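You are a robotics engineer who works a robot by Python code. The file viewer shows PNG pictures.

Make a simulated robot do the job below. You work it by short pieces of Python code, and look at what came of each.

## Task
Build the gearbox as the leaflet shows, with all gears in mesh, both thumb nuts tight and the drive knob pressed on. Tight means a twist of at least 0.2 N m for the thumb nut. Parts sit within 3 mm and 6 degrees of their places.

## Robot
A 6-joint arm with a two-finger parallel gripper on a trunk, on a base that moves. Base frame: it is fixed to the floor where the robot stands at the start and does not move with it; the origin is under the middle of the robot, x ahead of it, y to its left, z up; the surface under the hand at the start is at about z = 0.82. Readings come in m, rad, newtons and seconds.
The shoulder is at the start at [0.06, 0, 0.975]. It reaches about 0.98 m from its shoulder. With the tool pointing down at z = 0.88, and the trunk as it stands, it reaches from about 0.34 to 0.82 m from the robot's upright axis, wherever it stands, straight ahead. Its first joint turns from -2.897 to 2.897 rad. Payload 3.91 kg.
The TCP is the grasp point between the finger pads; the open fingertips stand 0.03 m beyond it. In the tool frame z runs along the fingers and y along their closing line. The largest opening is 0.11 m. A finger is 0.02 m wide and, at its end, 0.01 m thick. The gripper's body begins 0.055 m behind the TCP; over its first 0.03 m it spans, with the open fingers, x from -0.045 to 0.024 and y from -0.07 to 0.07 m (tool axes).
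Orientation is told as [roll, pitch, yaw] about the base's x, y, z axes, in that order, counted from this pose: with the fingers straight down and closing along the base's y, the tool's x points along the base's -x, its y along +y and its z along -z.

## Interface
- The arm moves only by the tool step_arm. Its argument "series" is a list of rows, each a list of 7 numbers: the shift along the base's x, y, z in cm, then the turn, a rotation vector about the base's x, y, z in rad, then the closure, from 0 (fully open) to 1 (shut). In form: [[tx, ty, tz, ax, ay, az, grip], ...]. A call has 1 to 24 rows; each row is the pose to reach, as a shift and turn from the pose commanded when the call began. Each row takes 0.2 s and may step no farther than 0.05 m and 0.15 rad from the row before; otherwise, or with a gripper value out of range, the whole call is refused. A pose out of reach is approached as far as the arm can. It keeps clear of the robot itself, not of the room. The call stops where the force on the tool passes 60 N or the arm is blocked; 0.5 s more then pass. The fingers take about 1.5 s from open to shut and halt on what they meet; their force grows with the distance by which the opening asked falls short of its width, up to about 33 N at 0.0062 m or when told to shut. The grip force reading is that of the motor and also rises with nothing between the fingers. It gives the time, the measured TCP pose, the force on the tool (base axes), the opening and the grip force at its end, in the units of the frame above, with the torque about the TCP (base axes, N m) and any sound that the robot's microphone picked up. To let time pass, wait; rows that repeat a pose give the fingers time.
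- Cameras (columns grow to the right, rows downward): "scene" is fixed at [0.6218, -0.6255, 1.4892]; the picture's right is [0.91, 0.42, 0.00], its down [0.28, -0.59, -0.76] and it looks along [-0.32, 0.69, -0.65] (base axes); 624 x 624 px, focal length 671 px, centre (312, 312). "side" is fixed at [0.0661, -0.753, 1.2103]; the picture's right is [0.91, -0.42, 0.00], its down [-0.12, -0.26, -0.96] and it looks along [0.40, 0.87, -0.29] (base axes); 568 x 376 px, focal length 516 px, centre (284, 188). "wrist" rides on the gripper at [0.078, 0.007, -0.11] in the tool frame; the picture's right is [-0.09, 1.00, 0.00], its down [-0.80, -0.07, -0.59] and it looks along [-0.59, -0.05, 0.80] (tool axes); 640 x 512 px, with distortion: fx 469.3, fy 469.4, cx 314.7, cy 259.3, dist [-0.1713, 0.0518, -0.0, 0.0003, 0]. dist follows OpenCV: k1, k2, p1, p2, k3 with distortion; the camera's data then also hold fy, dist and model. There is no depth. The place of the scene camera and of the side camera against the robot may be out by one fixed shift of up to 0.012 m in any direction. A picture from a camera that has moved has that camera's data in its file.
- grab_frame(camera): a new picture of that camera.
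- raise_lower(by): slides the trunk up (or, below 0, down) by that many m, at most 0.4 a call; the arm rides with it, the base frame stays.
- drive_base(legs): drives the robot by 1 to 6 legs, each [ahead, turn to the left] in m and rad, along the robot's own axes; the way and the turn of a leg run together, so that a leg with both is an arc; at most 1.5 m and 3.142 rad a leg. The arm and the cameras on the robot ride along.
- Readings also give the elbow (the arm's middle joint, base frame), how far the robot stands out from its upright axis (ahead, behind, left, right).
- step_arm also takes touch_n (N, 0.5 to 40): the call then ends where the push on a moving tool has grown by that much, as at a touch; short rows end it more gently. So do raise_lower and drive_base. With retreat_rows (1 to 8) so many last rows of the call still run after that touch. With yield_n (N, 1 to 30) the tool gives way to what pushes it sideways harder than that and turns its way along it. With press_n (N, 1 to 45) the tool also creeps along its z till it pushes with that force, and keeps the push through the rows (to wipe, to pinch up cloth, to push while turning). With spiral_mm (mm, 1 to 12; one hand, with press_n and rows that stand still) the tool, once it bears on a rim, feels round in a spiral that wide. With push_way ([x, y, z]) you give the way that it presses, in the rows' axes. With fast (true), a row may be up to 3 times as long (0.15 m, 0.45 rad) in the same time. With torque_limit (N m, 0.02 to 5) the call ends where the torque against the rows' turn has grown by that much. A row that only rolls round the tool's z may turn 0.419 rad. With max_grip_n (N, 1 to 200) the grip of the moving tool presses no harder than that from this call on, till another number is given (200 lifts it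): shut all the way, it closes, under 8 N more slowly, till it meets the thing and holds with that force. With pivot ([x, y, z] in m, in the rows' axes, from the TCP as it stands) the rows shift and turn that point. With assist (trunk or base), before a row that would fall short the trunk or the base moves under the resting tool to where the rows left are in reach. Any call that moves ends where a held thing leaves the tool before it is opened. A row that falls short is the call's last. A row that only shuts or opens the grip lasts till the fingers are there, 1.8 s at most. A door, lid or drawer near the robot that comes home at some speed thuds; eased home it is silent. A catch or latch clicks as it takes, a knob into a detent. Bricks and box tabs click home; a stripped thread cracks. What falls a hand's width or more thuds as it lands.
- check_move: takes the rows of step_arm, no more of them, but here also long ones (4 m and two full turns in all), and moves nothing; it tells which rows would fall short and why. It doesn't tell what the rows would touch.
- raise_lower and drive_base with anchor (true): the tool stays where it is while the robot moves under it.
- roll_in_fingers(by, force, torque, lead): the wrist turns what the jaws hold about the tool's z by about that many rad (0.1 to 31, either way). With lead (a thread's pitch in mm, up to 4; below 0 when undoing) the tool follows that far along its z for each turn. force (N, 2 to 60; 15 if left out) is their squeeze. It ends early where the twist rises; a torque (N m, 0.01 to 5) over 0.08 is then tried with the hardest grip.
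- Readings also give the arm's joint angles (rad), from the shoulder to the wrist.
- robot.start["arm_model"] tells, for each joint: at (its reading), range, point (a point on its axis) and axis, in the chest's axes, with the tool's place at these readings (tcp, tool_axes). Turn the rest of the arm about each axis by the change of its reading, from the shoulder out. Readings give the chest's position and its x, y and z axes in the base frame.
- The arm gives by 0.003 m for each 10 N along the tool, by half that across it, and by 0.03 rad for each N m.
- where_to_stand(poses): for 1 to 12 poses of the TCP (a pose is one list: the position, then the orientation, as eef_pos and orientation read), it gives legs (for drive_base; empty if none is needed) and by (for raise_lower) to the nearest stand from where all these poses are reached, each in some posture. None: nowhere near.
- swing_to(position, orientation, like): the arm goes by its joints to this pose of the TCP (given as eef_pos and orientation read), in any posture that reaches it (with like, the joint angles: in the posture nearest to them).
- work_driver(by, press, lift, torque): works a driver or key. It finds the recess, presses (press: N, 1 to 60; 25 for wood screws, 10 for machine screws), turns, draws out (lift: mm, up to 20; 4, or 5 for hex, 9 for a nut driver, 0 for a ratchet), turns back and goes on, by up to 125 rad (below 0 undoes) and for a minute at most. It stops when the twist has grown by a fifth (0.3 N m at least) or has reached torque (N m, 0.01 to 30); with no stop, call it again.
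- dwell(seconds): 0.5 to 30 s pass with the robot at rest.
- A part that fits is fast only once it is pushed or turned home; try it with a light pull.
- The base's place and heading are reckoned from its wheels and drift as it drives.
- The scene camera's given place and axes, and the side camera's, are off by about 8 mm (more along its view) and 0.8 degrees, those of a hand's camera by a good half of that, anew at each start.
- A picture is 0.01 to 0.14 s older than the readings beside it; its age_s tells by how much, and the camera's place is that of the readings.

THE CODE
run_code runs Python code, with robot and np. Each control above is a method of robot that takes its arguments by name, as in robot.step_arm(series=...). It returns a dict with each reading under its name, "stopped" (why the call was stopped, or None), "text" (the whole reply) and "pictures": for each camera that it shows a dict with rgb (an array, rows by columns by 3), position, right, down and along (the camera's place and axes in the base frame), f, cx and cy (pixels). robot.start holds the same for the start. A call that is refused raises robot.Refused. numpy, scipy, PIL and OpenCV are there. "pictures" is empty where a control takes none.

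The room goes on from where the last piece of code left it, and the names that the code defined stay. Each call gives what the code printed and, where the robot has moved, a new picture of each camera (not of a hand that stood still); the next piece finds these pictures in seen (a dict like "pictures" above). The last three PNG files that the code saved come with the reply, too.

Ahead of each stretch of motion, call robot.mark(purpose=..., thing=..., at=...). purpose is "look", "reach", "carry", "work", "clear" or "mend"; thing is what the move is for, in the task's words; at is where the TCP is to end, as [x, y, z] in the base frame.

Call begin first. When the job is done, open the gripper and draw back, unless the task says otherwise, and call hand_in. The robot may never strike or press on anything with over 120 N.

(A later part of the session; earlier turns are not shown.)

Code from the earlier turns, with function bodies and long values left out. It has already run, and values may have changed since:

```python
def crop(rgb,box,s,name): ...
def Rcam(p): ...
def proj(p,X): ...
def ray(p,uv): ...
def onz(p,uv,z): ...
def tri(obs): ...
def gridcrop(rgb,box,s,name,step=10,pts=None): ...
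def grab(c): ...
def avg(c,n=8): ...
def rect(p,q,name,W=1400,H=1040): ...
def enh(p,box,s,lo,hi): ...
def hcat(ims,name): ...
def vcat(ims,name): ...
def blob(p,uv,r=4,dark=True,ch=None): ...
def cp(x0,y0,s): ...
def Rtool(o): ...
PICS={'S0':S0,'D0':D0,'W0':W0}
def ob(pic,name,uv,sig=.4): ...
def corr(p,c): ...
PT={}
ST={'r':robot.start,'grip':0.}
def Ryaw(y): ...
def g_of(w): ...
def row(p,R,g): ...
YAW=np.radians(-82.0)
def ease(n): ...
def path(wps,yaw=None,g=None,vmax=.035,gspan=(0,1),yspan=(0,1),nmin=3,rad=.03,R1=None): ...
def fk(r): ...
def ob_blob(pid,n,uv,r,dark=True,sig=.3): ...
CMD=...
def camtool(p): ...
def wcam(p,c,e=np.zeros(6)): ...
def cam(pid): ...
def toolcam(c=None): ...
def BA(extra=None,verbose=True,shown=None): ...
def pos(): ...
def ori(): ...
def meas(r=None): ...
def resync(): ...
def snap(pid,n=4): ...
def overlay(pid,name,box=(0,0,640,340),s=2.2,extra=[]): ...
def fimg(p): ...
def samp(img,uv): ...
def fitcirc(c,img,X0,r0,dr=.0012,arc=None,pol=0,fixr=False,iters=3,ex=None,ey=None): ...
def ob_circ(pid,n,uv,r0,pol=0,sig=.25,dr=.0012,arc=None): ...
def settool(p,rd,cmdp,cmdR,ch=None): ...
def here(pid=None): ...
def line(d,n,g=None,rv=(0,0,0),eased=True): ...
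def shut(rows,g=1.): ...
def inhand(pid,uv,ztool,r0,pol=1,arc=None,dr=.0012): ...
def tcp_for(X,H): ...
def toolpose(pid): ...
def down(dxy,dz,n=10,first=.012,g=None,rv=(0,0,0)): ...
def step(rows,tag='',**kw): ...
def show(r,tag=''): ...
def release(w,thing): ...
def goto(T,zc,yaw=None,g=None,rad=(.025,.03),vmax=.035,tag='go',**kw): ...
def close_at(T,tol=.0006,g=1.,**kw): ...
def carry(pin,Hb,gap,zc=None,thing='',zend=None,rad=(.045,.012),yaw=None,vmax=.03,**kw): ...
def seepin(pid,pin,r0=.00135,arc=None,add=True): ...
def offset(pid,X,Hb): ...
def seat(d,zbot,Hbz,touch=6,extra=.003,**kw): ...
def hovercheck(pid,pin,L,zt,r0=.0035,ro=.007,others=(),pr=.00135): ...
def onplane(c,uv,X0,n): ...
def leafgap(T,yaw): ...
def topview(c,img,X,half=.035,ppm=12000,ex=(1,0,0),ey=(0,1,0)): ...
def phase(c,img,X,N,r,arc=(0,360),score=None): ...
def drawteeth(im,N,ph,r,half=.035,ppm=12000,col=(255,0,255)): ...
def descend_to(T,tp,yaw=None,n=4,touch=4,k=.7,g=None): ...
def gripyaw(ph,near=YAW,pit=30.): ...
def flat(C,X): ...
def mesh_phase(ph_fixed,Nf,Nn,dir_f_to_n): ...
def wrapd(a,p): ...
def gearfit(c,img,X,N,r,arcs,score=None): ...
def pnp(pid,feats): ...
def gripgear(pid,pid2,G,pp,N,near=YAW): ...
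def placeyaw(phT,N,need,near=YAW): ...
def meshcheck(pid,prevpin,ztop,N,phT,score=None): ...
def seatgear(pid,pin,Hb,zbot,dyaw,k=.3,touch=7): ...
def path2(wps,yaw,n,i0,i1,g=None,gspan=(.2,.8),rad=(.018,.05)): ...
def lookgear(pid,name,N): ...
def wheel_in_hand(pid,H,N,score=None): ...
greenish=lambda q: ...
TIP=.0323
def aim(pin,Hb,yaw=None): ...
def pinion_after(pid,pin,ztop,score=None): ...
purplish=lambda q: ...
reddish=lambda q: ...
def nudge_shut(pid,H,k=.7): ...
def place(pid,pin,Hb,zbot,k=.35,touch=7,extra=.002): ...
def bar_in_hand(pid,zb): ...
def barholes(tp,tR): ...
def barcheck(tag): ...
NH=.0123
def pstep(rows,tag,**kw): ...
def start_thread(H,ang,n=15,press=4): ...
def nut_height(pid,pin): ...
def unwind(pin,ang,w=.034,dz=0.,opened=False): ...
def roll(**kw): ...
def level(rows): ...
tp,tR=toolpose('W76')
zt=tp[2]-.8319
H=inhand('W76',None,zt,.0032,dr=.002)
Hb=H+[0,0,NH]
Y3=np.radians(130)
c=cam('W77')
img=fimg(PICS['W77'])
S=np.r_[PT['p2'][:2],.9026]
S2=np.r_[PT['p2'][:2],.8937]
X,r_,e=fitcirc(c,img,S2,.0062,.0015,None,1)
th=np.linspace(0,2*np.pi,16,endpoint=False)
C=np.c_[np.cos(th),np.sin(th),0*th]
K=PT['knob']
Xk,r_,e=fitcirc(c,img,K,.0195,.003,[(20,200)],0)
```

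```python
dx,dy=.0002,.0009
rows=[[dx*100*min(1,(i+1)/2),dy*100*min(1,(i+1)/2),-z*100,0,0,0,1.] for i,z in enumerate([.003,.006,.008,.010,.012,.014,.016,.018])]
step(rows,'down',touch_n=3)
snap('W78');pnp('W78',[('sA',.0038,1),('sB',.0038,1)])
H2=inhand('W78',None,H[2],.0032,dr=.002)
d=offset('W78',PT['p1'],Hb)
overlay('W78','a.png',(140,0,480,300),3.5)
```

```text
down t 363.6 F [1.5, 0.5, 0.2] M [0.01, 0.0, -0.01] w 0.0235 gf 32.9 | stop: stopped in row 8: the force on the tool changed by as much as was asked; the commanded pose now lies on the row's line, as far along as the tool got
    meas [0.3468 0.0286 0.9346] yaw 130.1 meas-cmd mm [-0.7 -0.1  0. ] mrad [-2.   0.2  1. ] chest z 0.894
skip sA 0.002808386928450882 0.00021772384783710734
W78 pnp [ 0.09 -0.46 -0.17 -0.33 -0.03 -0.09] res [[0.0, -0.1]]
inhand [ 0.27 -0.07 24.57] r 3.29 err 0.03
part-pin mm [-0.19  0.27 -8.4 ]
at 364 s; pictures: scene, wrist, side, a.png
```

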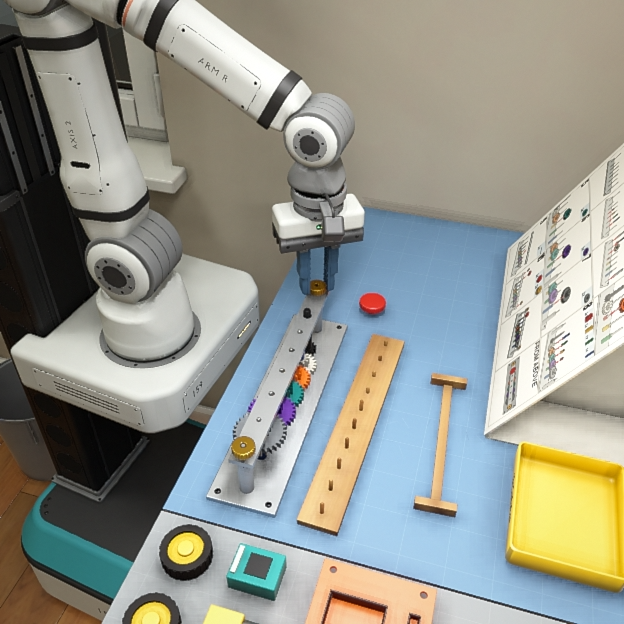

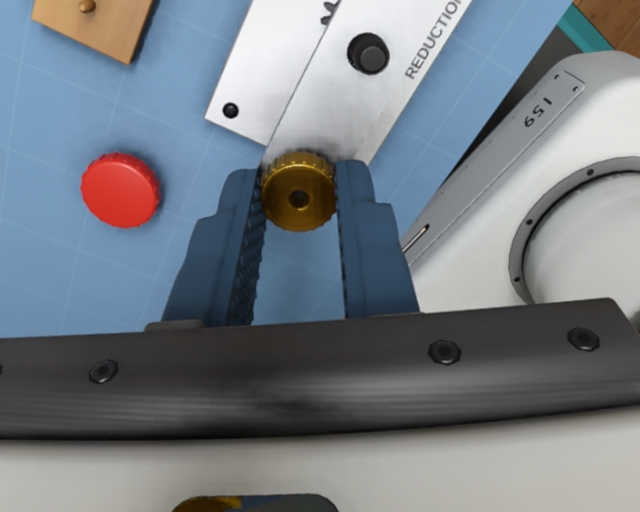

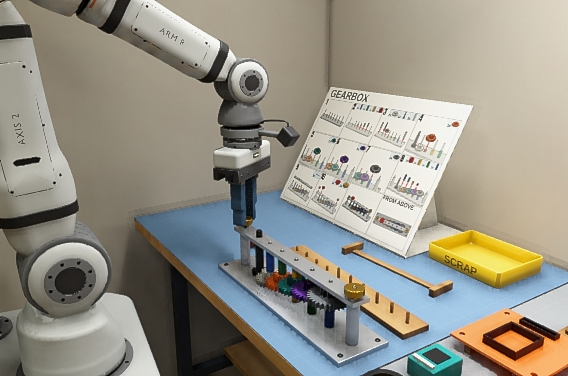

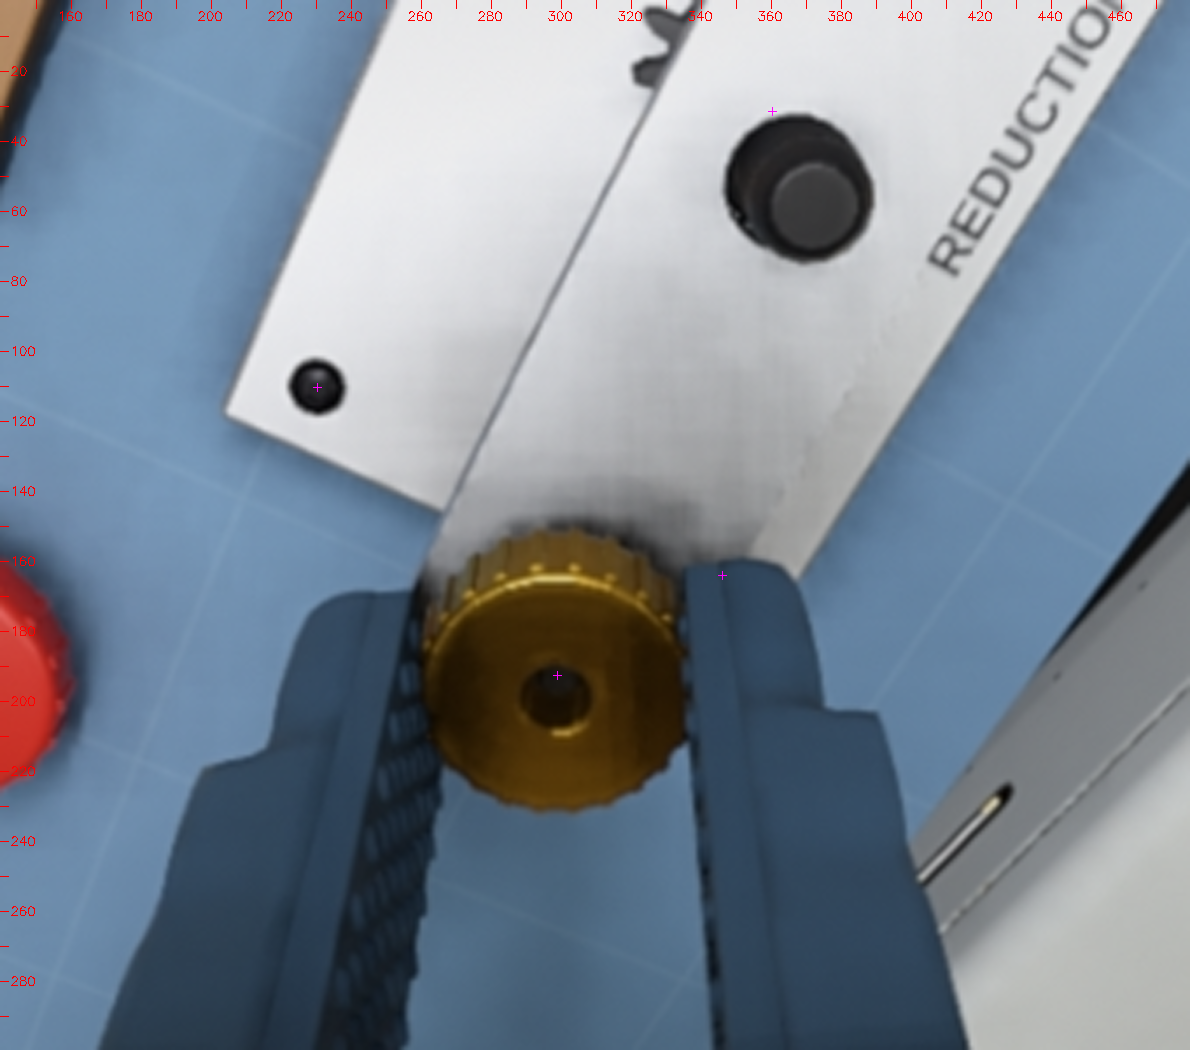

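```python
robot.mark(purpose='work',thing='thumb nut',at=[PT['p1'][0],PT['p1'][1],.930])
print(ST['r']['joint angles'][6]);
start_thread(H2,4.95)
snap('W79');PICS['W79']['yaw']=np.degrees(ST['yaw'])
H3=inhand('W79',None,H[2],.0032,dr=.002)
nut_height('W79','p1')
overlay('W79','a.png',(140,40,480,300),3.5)
```

```text
-2.168
turn t 367.3 F [0.5, -0.4, 3.5] M [-0.02, 0.03, 0.03] w 0.0235 gf 32.8 | stop: -
turned 4.95 meas [0.3471 0.0282 0.9347] sank mm -0.03 xy err [-0.4 -0.1  0. ] J7 2.779
inhand [ 0.59  0.06 24.57] r 3.69 err 0.13
W79 nut top z 0.91 side miss [-0.21  0.66] r 12.02 0.03
at 367 s; pictures: scene, wrist, side, a.png
```

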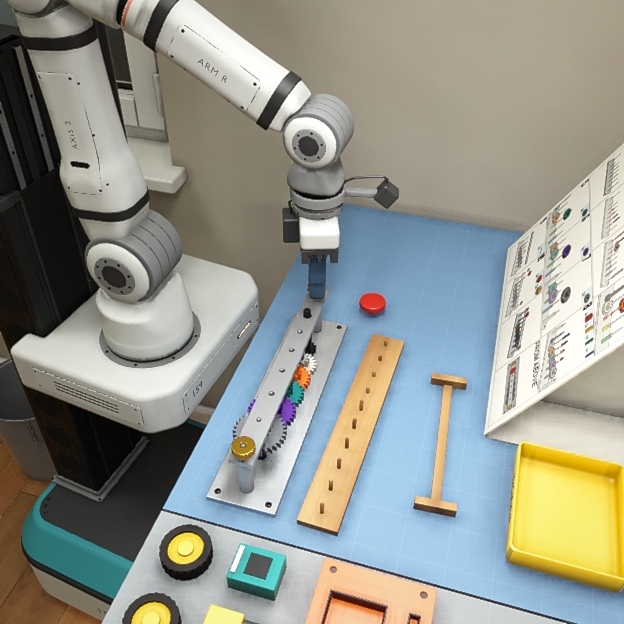

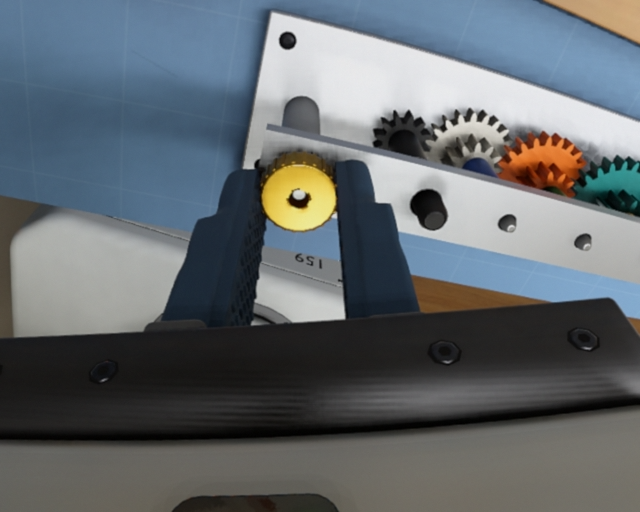

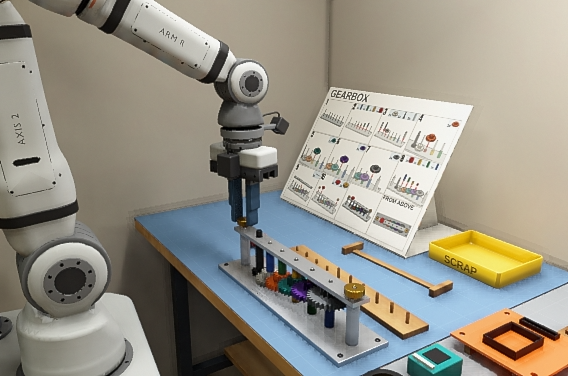

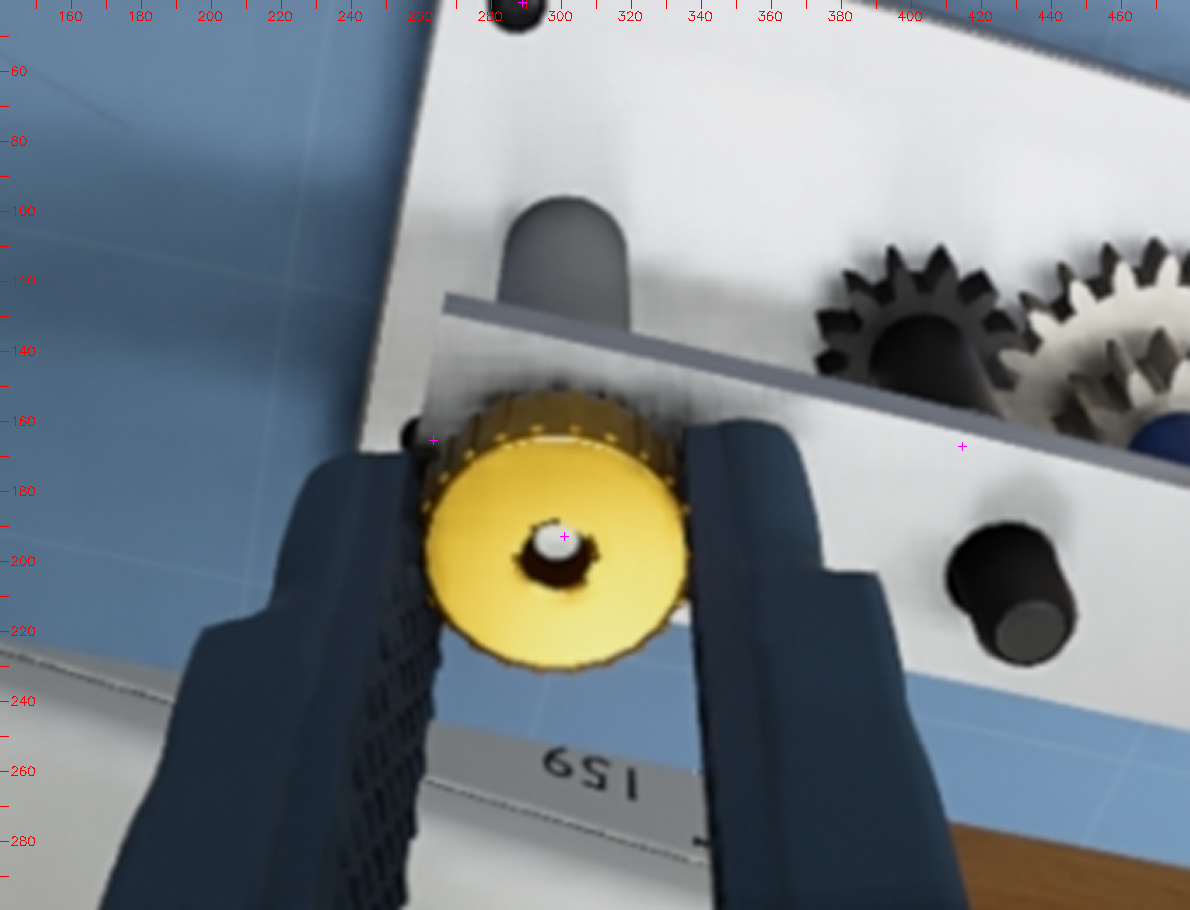

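```python
def stroke(pid,ang=5.5,dz=0.):
    unwind('p1',ang,w=.033,dz=dz)
    start_thread([0,0],ang,n=17)
    snap(pid);PICS[pid]['yaw']=np.degrees(ST['yaw'])
    return nut_height(pid,'p1')
z=stroke('W80')
overlay('W80','a.png',(140,40,480,300),3.5)
```

```text
back t 371.5 F [0.1, -0.4, -0.2] M [-0.03, 0.0, 0.02] w 0.0334 gf 0.1 | stop: -
    meas [0.3486 0.028  0.9327] yaw 161.8 meas-cmd mm [ 1.1 -0.  -1.9] mrad [1.3 1.3 4.6] chest z 0.894
J7 -2.728
turn t 376.4 F [-0.3, 0.4, 2.3] M [-0.01, 0.05, 0.0] w 0.0239 gf 32.9 | stop: -
turned 5.5 meas [0.3488 0.0289 0.9321] sank mm 0.65 xy err [1.3 0.9 0. ] J7 2.773
W80 nut top z 0.9082 side miss [-0.14  0.42] r 11.93 0.04
at 376 s; pictures: scene, wrist, side, a.png
```

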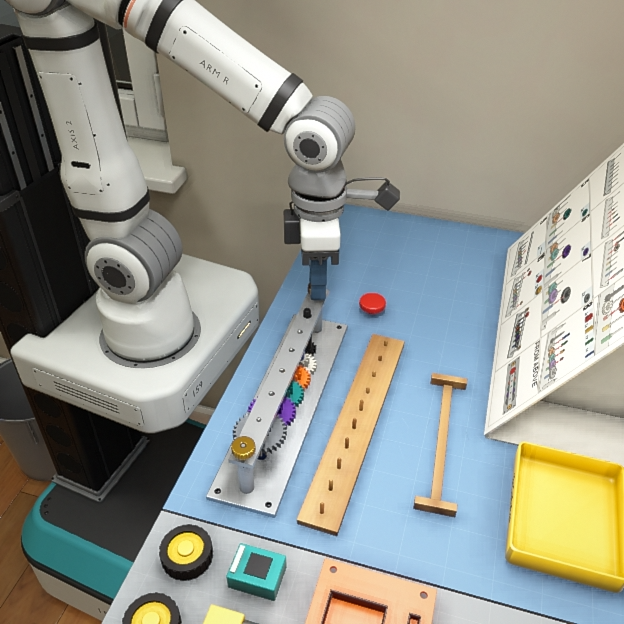

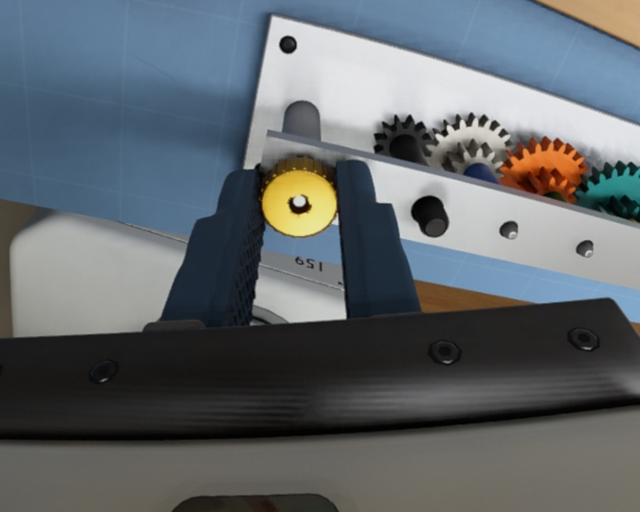

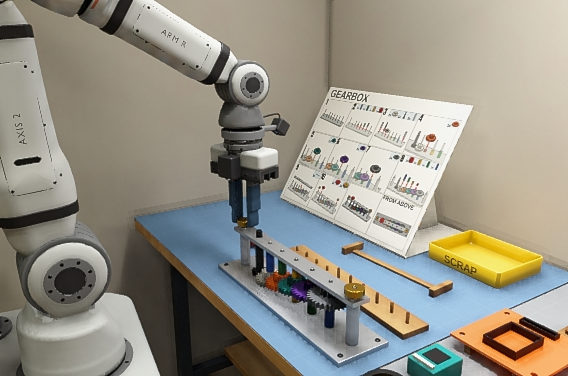

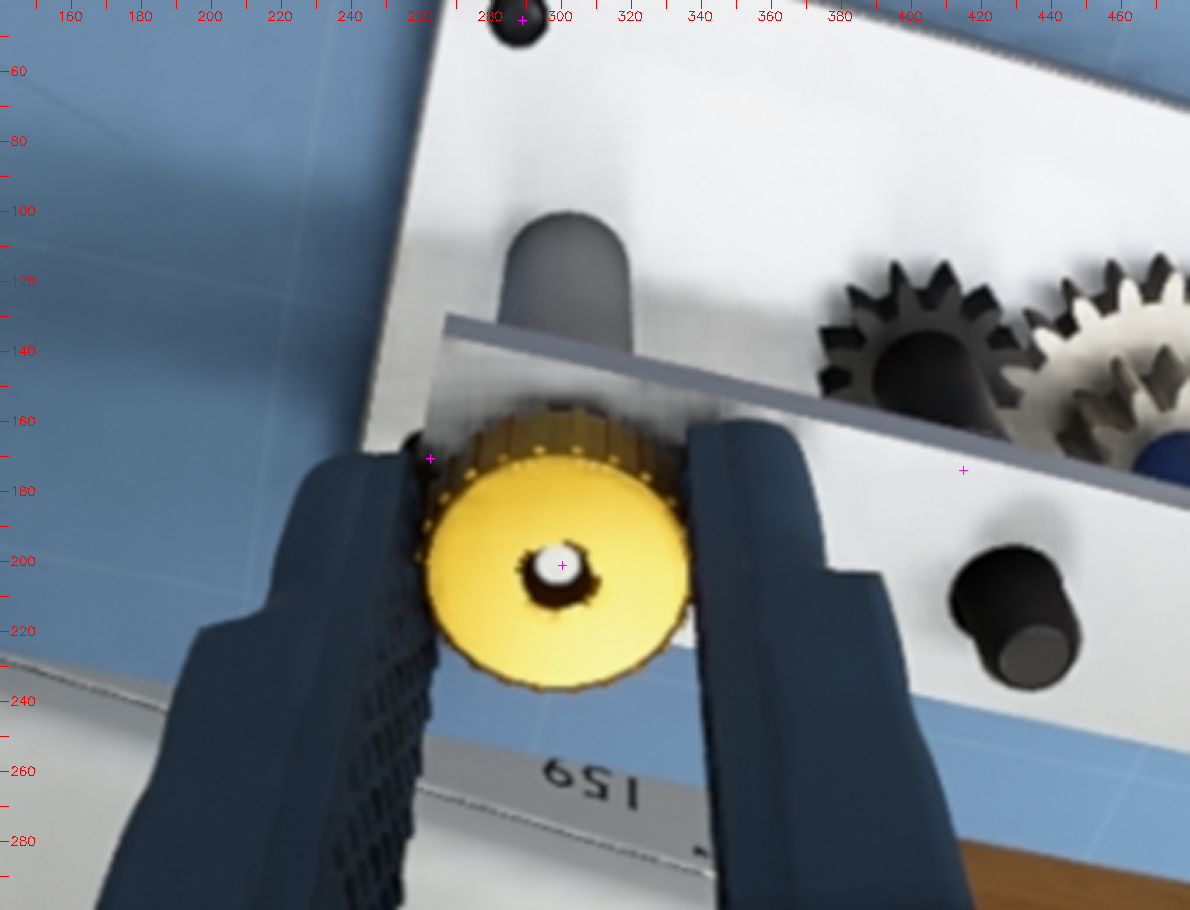

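```python
z=stroke('W81',dz=.002)
print(ST['r']['stopped'])
overlay('W81','a.png',(140,40,480,300),3.5)
```

```text
back t 380.9 F [0.6, 0.6, -0.2] M [-0.06, 0.0, -0.01] w 0.0329 gf 0.0 | stop: -
    meas [0.3485 0.0291 0.933 ] yaw 161.7 meas-cmd mm [ 1.   1.1 -1.1] mrad [-1.8  1.   2.6] chest z 0.894
J7 -2.719
turn t 385.5 F [-1.1, -0.2, 5.3] M [-0.03, 0.04, 0.03] w 0.0234 gf 32.9 | stop: -
turned 5.5 meas [0.3488 0.0282 0.9318] sank mm 1.17 xy err [1.3 0.2 0. ] J7 2.77
W81 nut top z 0.9077 side miss [ 0.03 -0.09] r 11.87 0.04
None
at 385 s; pictures: scene, wrist, side, a.png
```

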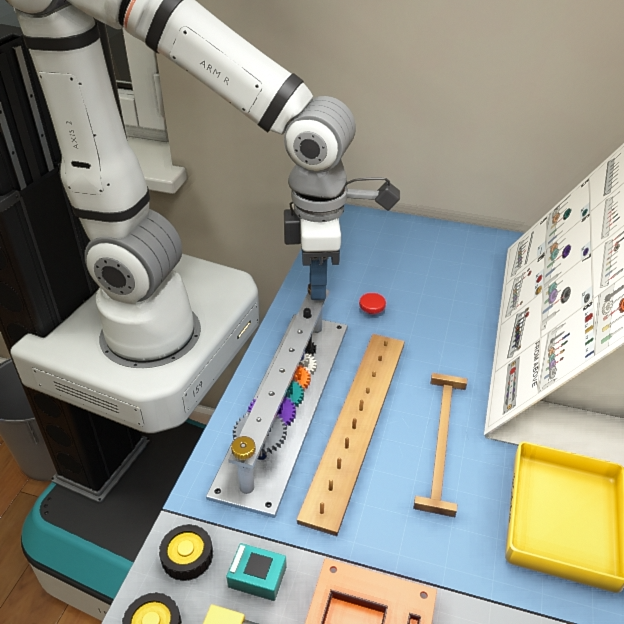

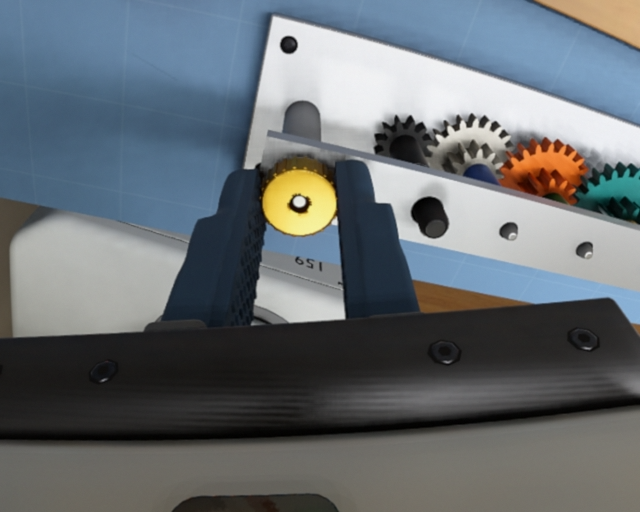

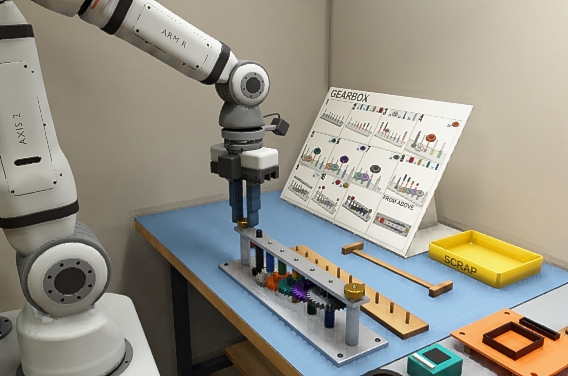

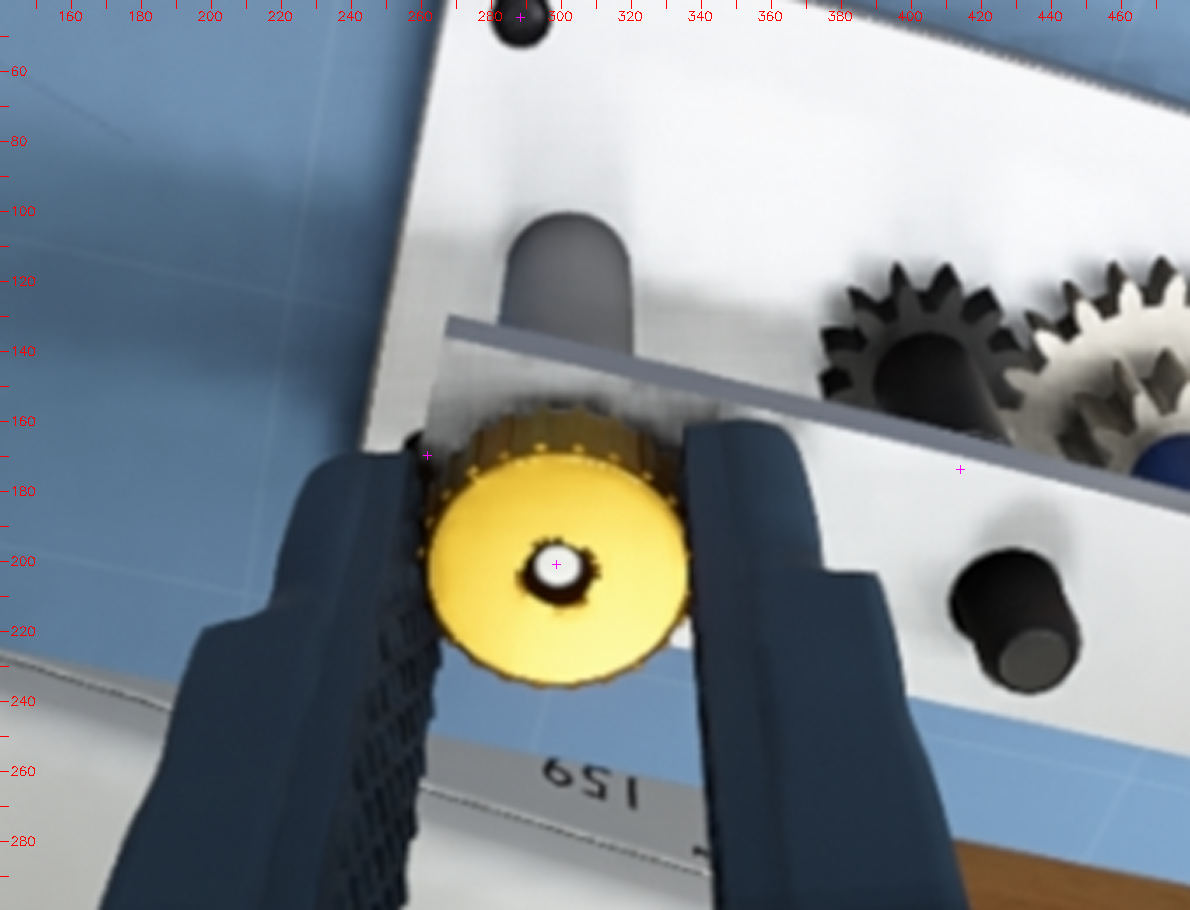

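```python
z=stroke('W82',dz=.002)
print(ST['r']['stopped'])
def rel_height(pid):
    # nut top relative to the stud tip, both seen in the same picture
    c=cam(pid);img=fimg(PICS[pid]);a0=PICS[pid]['yaw']+180
    Xs,rs,es=fitcirc(c,img,PT['p1'],.0019,.001,None,-1)
    X,r_,e=fitcirc(c,img,PT['p1']+[0,0,.001],.012,.0015,[(a0+95,a0+265)],0)
    d=ray(c,proj(c,X)[0]);o=c['position'];t=np.dot(Xs[:2]-o[:2],d[:2])/np.dot(d[:2],d[:2]);Q=o+d*t
    print(pid,'stud',((Xs-PT['p1'])*1000).round(2),round(rs*1000,2),'nut top over stud tip mm',round((Q[2]-PT['p1'][2])*1000,2),round(r_*1000,2))
for k in['W79','W80','W81','W82']: rel_height(k)
overlay('W82','a.png',(140,40,480,300),3.5)
```

```text
back t 390.4 F [-0.5, -0.3, -0.1] M [-0.02, 0.06, 0.0] w 0.0334 gf 0.1 | stop: -
    meas [0.3499 0.0292 0.9314] yaw 161.8 meas-cmd mm [ 2.4  1.2 -2.4] mrad [-1.3 -1.2  5.8] chest z 0.894
J7 -2.723
turn t 395.4 F [0.2, -0.3, 6.0] M [0.0, 0.13, 0.02] w 0.024 gf 32.5 | stop: -
turned 5.5 meas [0.3491 0.0289 0.9307] sank mm 0.74 xy err [1.6 0.9 0. ] J7 2.773
W82 nut top z 0.9073 side miss [-0.14  0.45] r 11.79 0.04
None
W79 stud [-0.78  0.48  0.  ] 1.91 nut top over stud tip mm 2.93 12.12
W80 stud [-0.05  0.43  0.  ] 2.02 nut top over stud tip mm 2.23 12.06
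W81 stud [-0.13 -0.14  0.  ] 2.04 nut top over stud tip mm 1.35 11.98
W82 stud [-0.51  0.33  0.  ] 2.09 nut top over stud tip mm 0.58 11.93
at 395 s; pictures: scene, wrist, side, a.png
```

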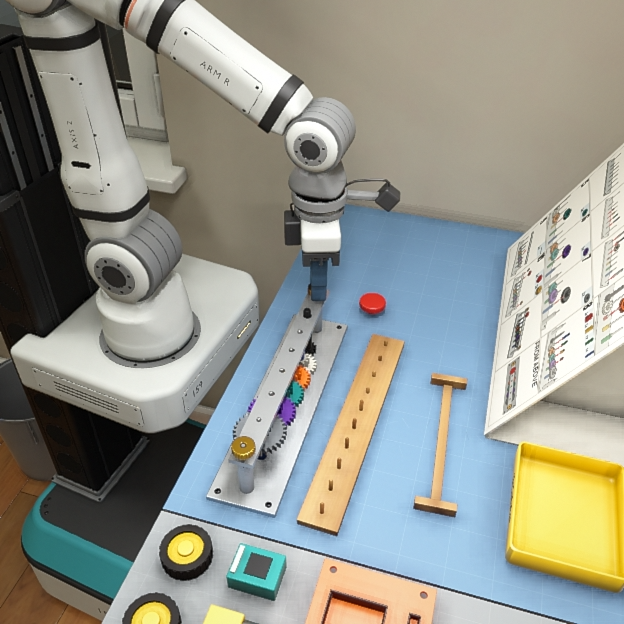

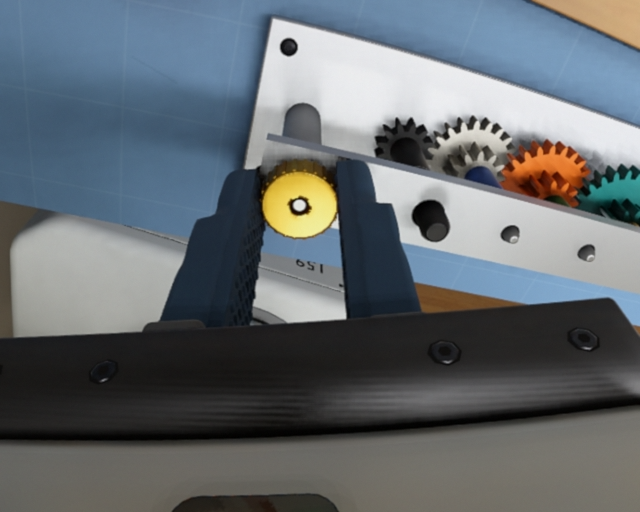

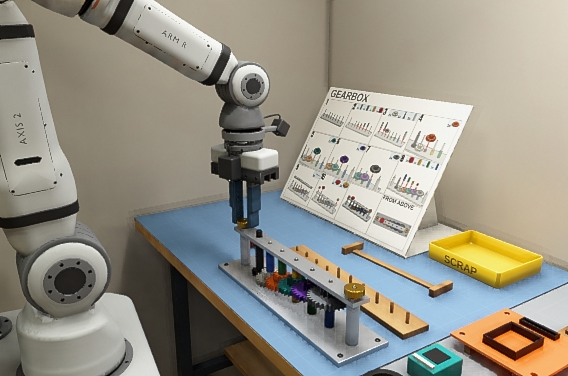

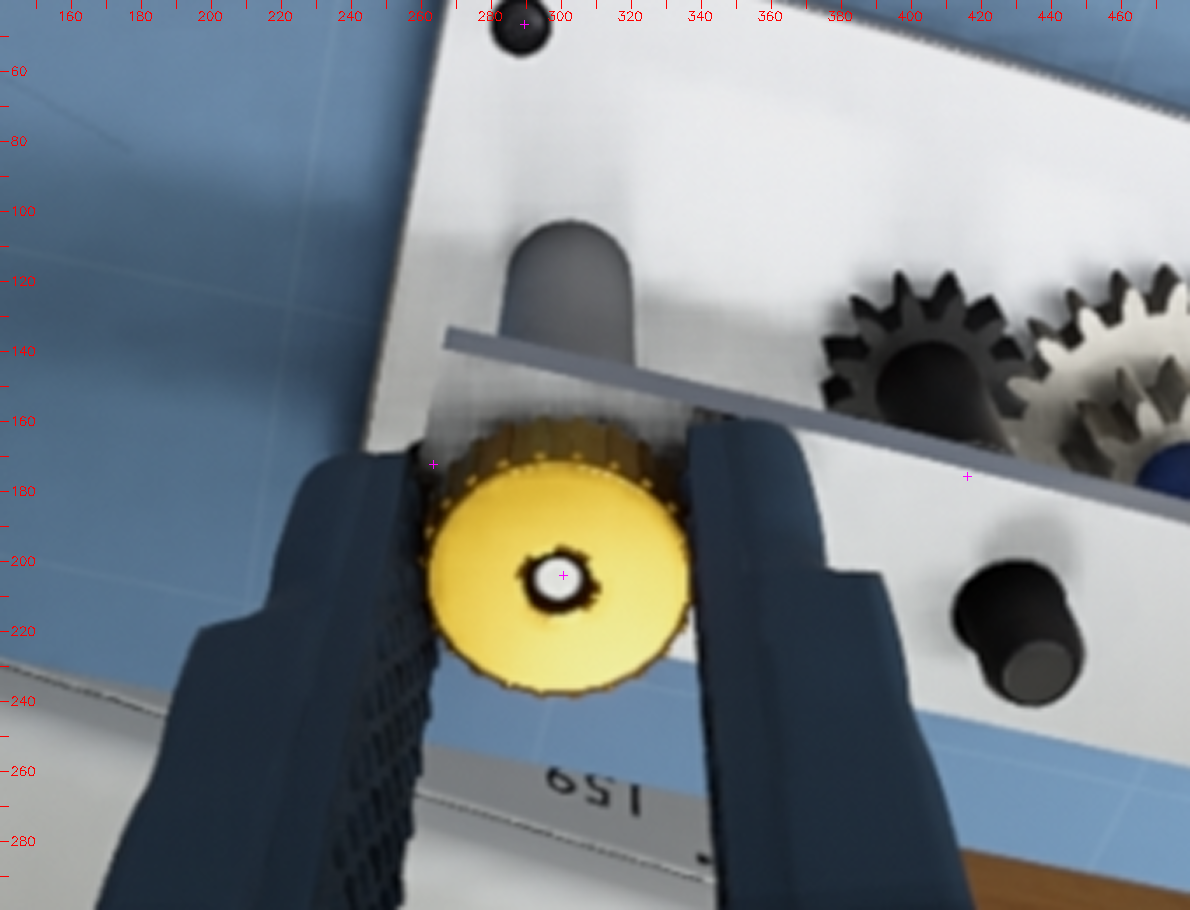

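```python
m=meas()[0];print('meas',m,'cmd',pos())
# the press calls left the commanded pose about 1.3 mm out in x: take that into my bookkeeping
CMD['p'][:2]+=.8*(m[:2]-CMD['p'][:2])
unwind('p1',1.9,w=.033,dz=.003)
r=roll(by=14,force=15,torque=.3,lead=1.0)
print(r['text'])
snap('W83');PICS['W83']['yaw']=np.degrees(ST['yaw'])
nut_height('W83','p1');rel_height('W83')
overlay('W83','a.png',(140,40,480,300),3.5)
```

```text
meas [0.3491 0.0289 0.9307] cmd [0.3475 0.028  0.9307]
back t 398.3 F [-1.1, 0.3, 0.2] M [0.03, 0.0, 0.0] w 0.0329 gf 0.1 | stop: -
    meas [0.3477 0.0285 0.9317] yaw -44.3 meas-cmd mm [ 0.2  0.5 -2. ] mrad [-0.   0.9  7.9] chest z 0.894
J7 0.873
roll t 434.0 F [-0.1, -0.2, -0.9] M [-0.01, 0.0, 0.0] w 0.0378 gf 0.1 | stop: the twist at the wrist rose to the torque asked for
    ['mean force: [0.09, -0.06, -0.08]', 'fingers rolled: 7.33', 'strokes: 5', 'stopped: the twist at the wrist rose to the torque asked for']
meas [0.3476 0.0286 0.9298] yaw -107.7 J7 1.972
time_s: 434.0
eef_pos: [0.3476, 0.0293, 0.9292]
orientation: [0.0, 0.005, -1.88]
contact_force: [-0.1, -0.2, -0.9]
mean force: [0.09, -0.06, -0.08]
moment: [-0.01, 0.0, 0.0]
width: 0.0378
gripper_force: 0.1
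joint angles: [-0.094, -0.213, 0.0, 2.327, 0.005, 1.026, 1.972]
elbow: [0.0109, -0.0039, 1.2932]
trunk travel left (down, up): [-0.32, 0.29]
robot x, y, heading: [-0.0007, -0.002, -0.0]
stands out: [0.408, 0.26, 0.263, 0.263]
chest position: [-0.0005, -0.0006, 0.894]
chest axes: [[1.0, 0.0001, 0.0], [-0.0001, 1.0, 0.0], [0.0, 0.0, 1.0]]
fingers rolled: 7.33
strokes: 5
stopped: the twist at the wrist rose to the torque asked for
W83 nut top z 0.9053 side miss [-0.27  0.13] r 12.7 0.09
W83 stud [-0.23  0.27  0.  ] 2.08 nut top over stud tip mm -0.37 12.75
at 434 s; pictures: scene, wrist, side, a.png
```

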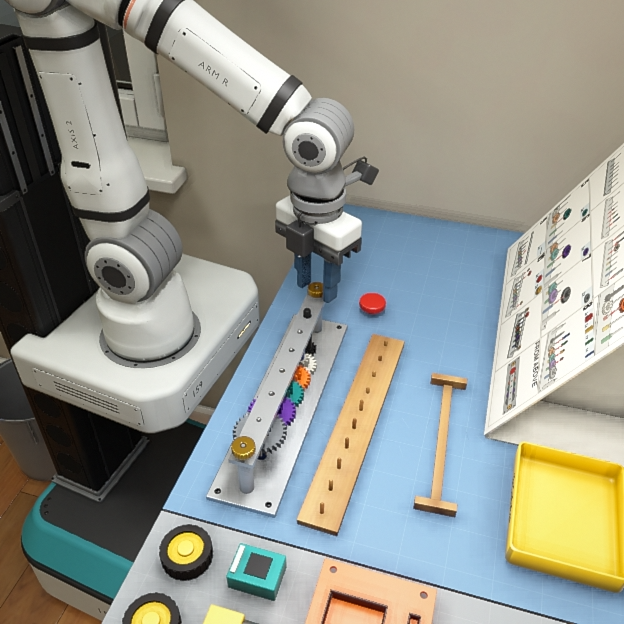

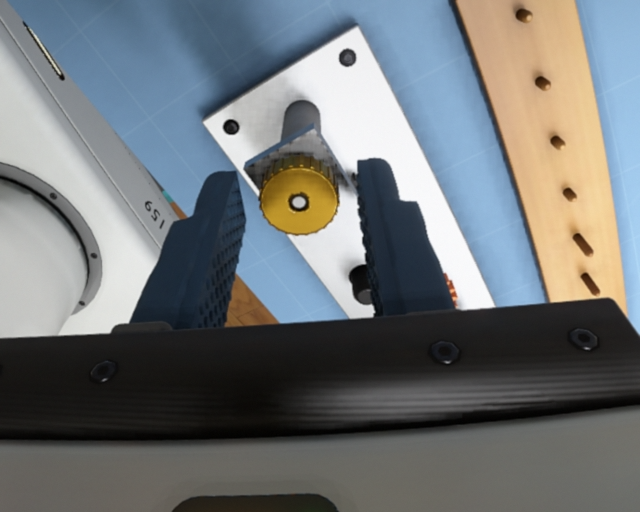

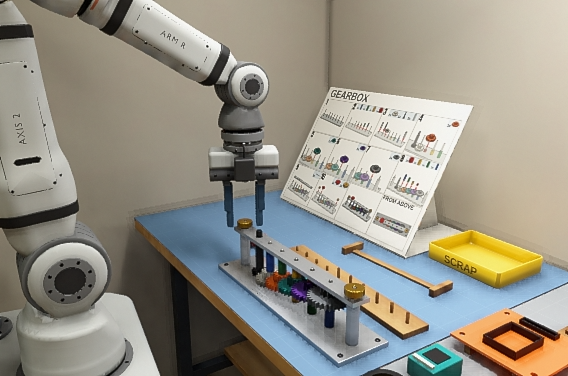

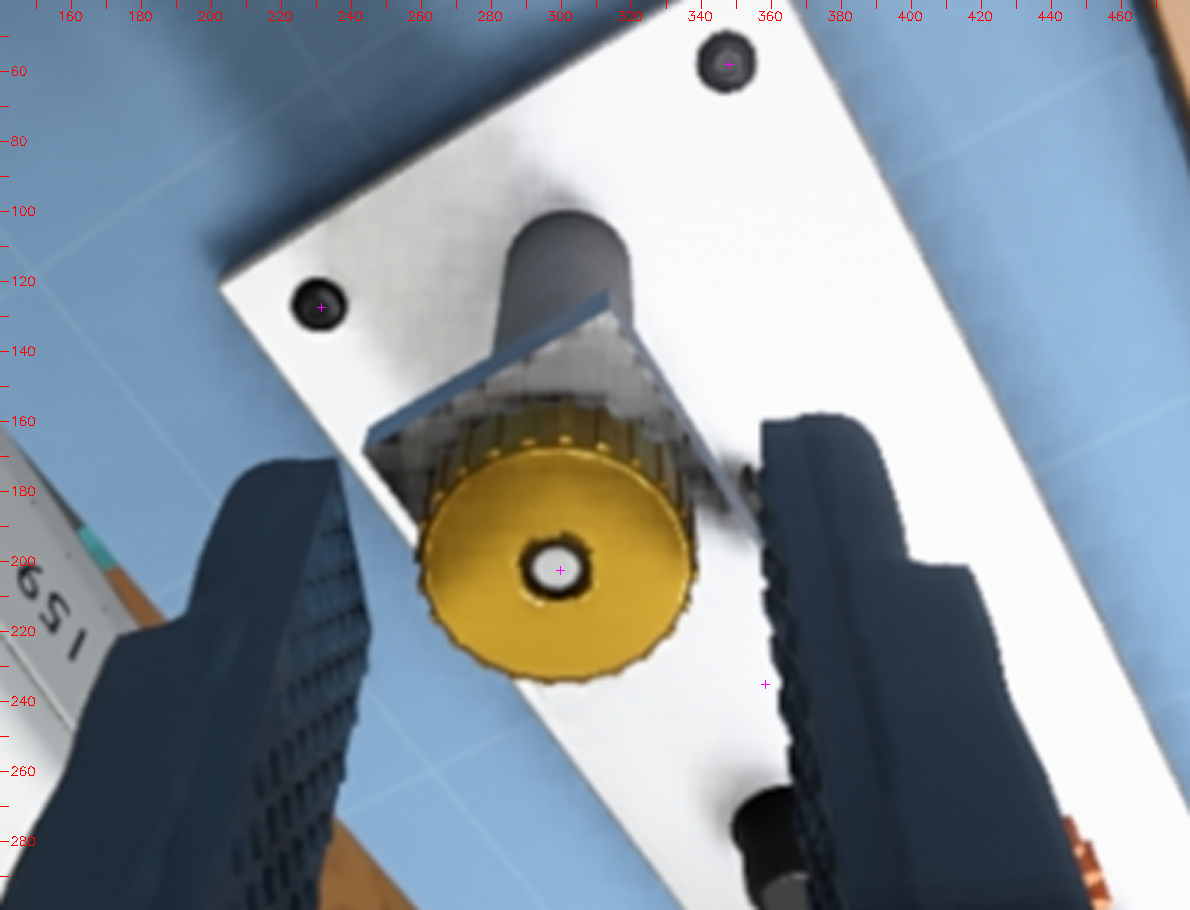

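```python
S=np.r_[PT['p2'][:2],.9026]
PT['p1t']=PT['p1'].copy()
for k in['W79','W80','W81','W82']:
    pnp(k,[('sB',.0038,1),('p1t',.002,-1)])
pnp('W83',[('sA',.0038,1),('sB',.0038,1),('p1t',.002,-1)])
O=[];D=[]
for k in['W77','W78','W79','W80','W81','W82']:
    c=cam(k);X,r_,e=fitcirc(c,fimg(PICS[k]),S,.0035,.0012,None,-1);print(k,((X-S)*1000).round(2),round(r_*1000,2),round(e*1000,3))
    d=ray(c,proj(c,X)[0]);O.append(c['position']);D.append(d/np.linalg.norm(d))
def meet(O,D):
    A=sum(np.eye(3)-np.outer(d,d) for d in D);b=sum((np.eye(3)-np.outer(d,d))@o for o,d in zip(O,D));X=np.linalg.solve(A,b)
    print('meet',X.round(5),[round(np.linalg.norm(np.cross(X-o,d))*1000,2) for o,d in zip(O,D)]);return X
Sx=meet(O,D)
# knob: views from the side camera and wrist
c=cam('D0');print(proj(c,np.array([PT['knob']])))
c=cam('S0');u=proj(c,np.array([PT['knob']]))[0];print(u)
ps=avg('scene',8);gridcrop(ps['rgb'],(int(u[0])-25,int(u[1])-20,int(u[0])+25,int(u[1])+25),16,'a.png',10)
for k in['D0','D1','D4','D7']:
    print(k,PICS[k]['rgb'].shape)
u=proj(cam('D0'),np.array([PT['knob']]))[0]
gridcrop(PICS['D0']['rgb'],(int(u[0])-22,int(u[1])-14,int(u[0])+22,int(u[1])+22),18,'b.png',10)
```

```text
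W79 pnp [ 0.35 -0.59 -0.69 -0.25  0.6   0.09] res [[-0.0, 0.2], [0.1, -0.2]]
W80 pnp [-0.15 -0.49 -0.31 -0.52  0.51 -0.05] res [[0.1, 0.2], [-0.0, -0.1]]
W81 pnp [ 0.01  0.11 -0.19  0.08  0.26  0.08] res [[-0.0, 0.1], [0.0, -0.1]]
W82 pnp [ 0.27 -0.37 -0.35  0.1   0.37  0.16] res [[-0.1, 0.1], [0.1, -0.1]]
W83 pnp [ 0.19 -0.34 -0.1  -0.64  0.15  0.18] res [[0.0, 0.2], [0.0, 0.0], [0.0, -0.1]]
W77 [-0.18  0.46  0.  ] 3.51 0.026
W78 [-0.2   0.65  0.  ] 3.51 0.021
W79 [-0.51 -0.36  0.  ] 3.42 0.062
W80 [-0.49 -0.51  0.  ] 3.39 0.06
W81 [-0.58 -0.5   0.  ] 3.4 0.058
W82 [-0.76 -0.55  0.  ] 3.44 0.05
meet [ 0.3541 -0.0195  0.9042] [np.float64(0.09), np.float64(0.09), np.float64(0.1), np.float64(0.1), np.float64(0.03), np.float64(0.13)]
[[257.3767 235.8645]]
[371.7558 300.8262]
D0 (376, 568, 3)
D1 (376, 568, 3)
D4 (376, 568, 3)
D7 (376, 568, 3)
at 434 s; pictures: a.png, b.png
```

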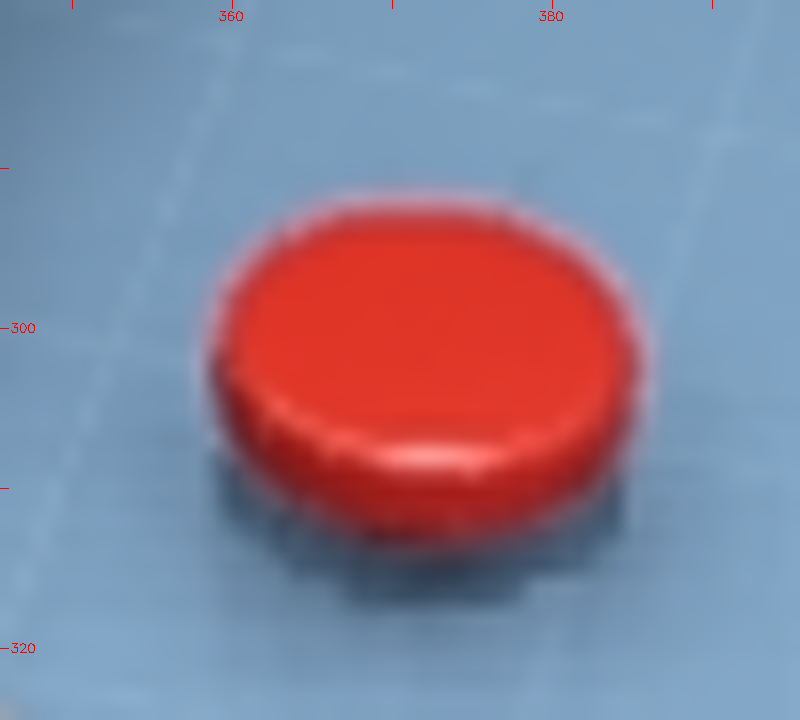

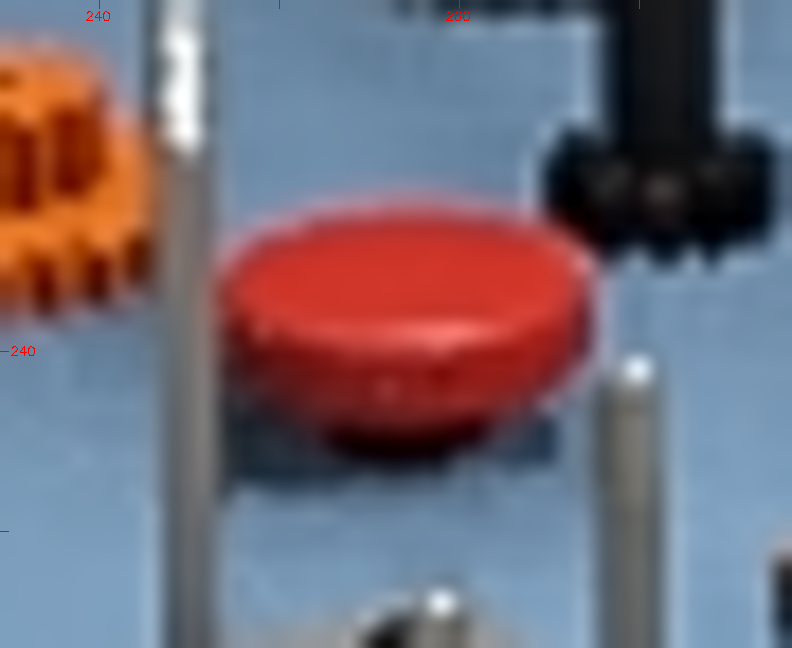

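```python
PT['spig']=Sx.copy()
K=np.array([.4035,.1112,.8376]);zg=.8245+TIP
robot.mark(purpose='reach',thing='drive knob',at=[K[0],K[1],zg])
goto([K[0],K[1],zg+.023],.958,yaw=YAW,g=g_of(.058),rad=(.018,.04),vmax=.028,gspan=(.12,.7),yspan=(.15,.85))
snap('W84');tp,tR=toolpose('W84');print(tp)
c=cam('W84');img=fimg(PICS['W84']);a0=np.degrees(YAW)+180
Xk,r_,e=fitcirc(c,img,K,.0198,.003,[(a0+80,a0+280)],0);print('knob',Xk,r_,e)
gridcrop(PICS['W84']['rgb'],(180,60,440,300),4,'a.png',10,proj(c,np.r_[Xk+C*r_,[Xk]]))
```

```text
go t 436.2 F [0.0, 0.1, 1.4] M [0.01, -0.01, -0.02] w 0.058 gf 0.0 | stop: -
    meas [0.4038 0.112  0.8786] yaw -82.0 meas-cmd mm [ 0.3  0.8 -1.2] mrad [ 1.4  2.6 -0.4] chest z 0.894
[0.4036 0.1117 0.8788]
knob [0.4033 0.1127 0.8376] 0.019554888822575944 6.953029383513672e-05
at 436 s; pictures: scene, wrist, side, a.png
```

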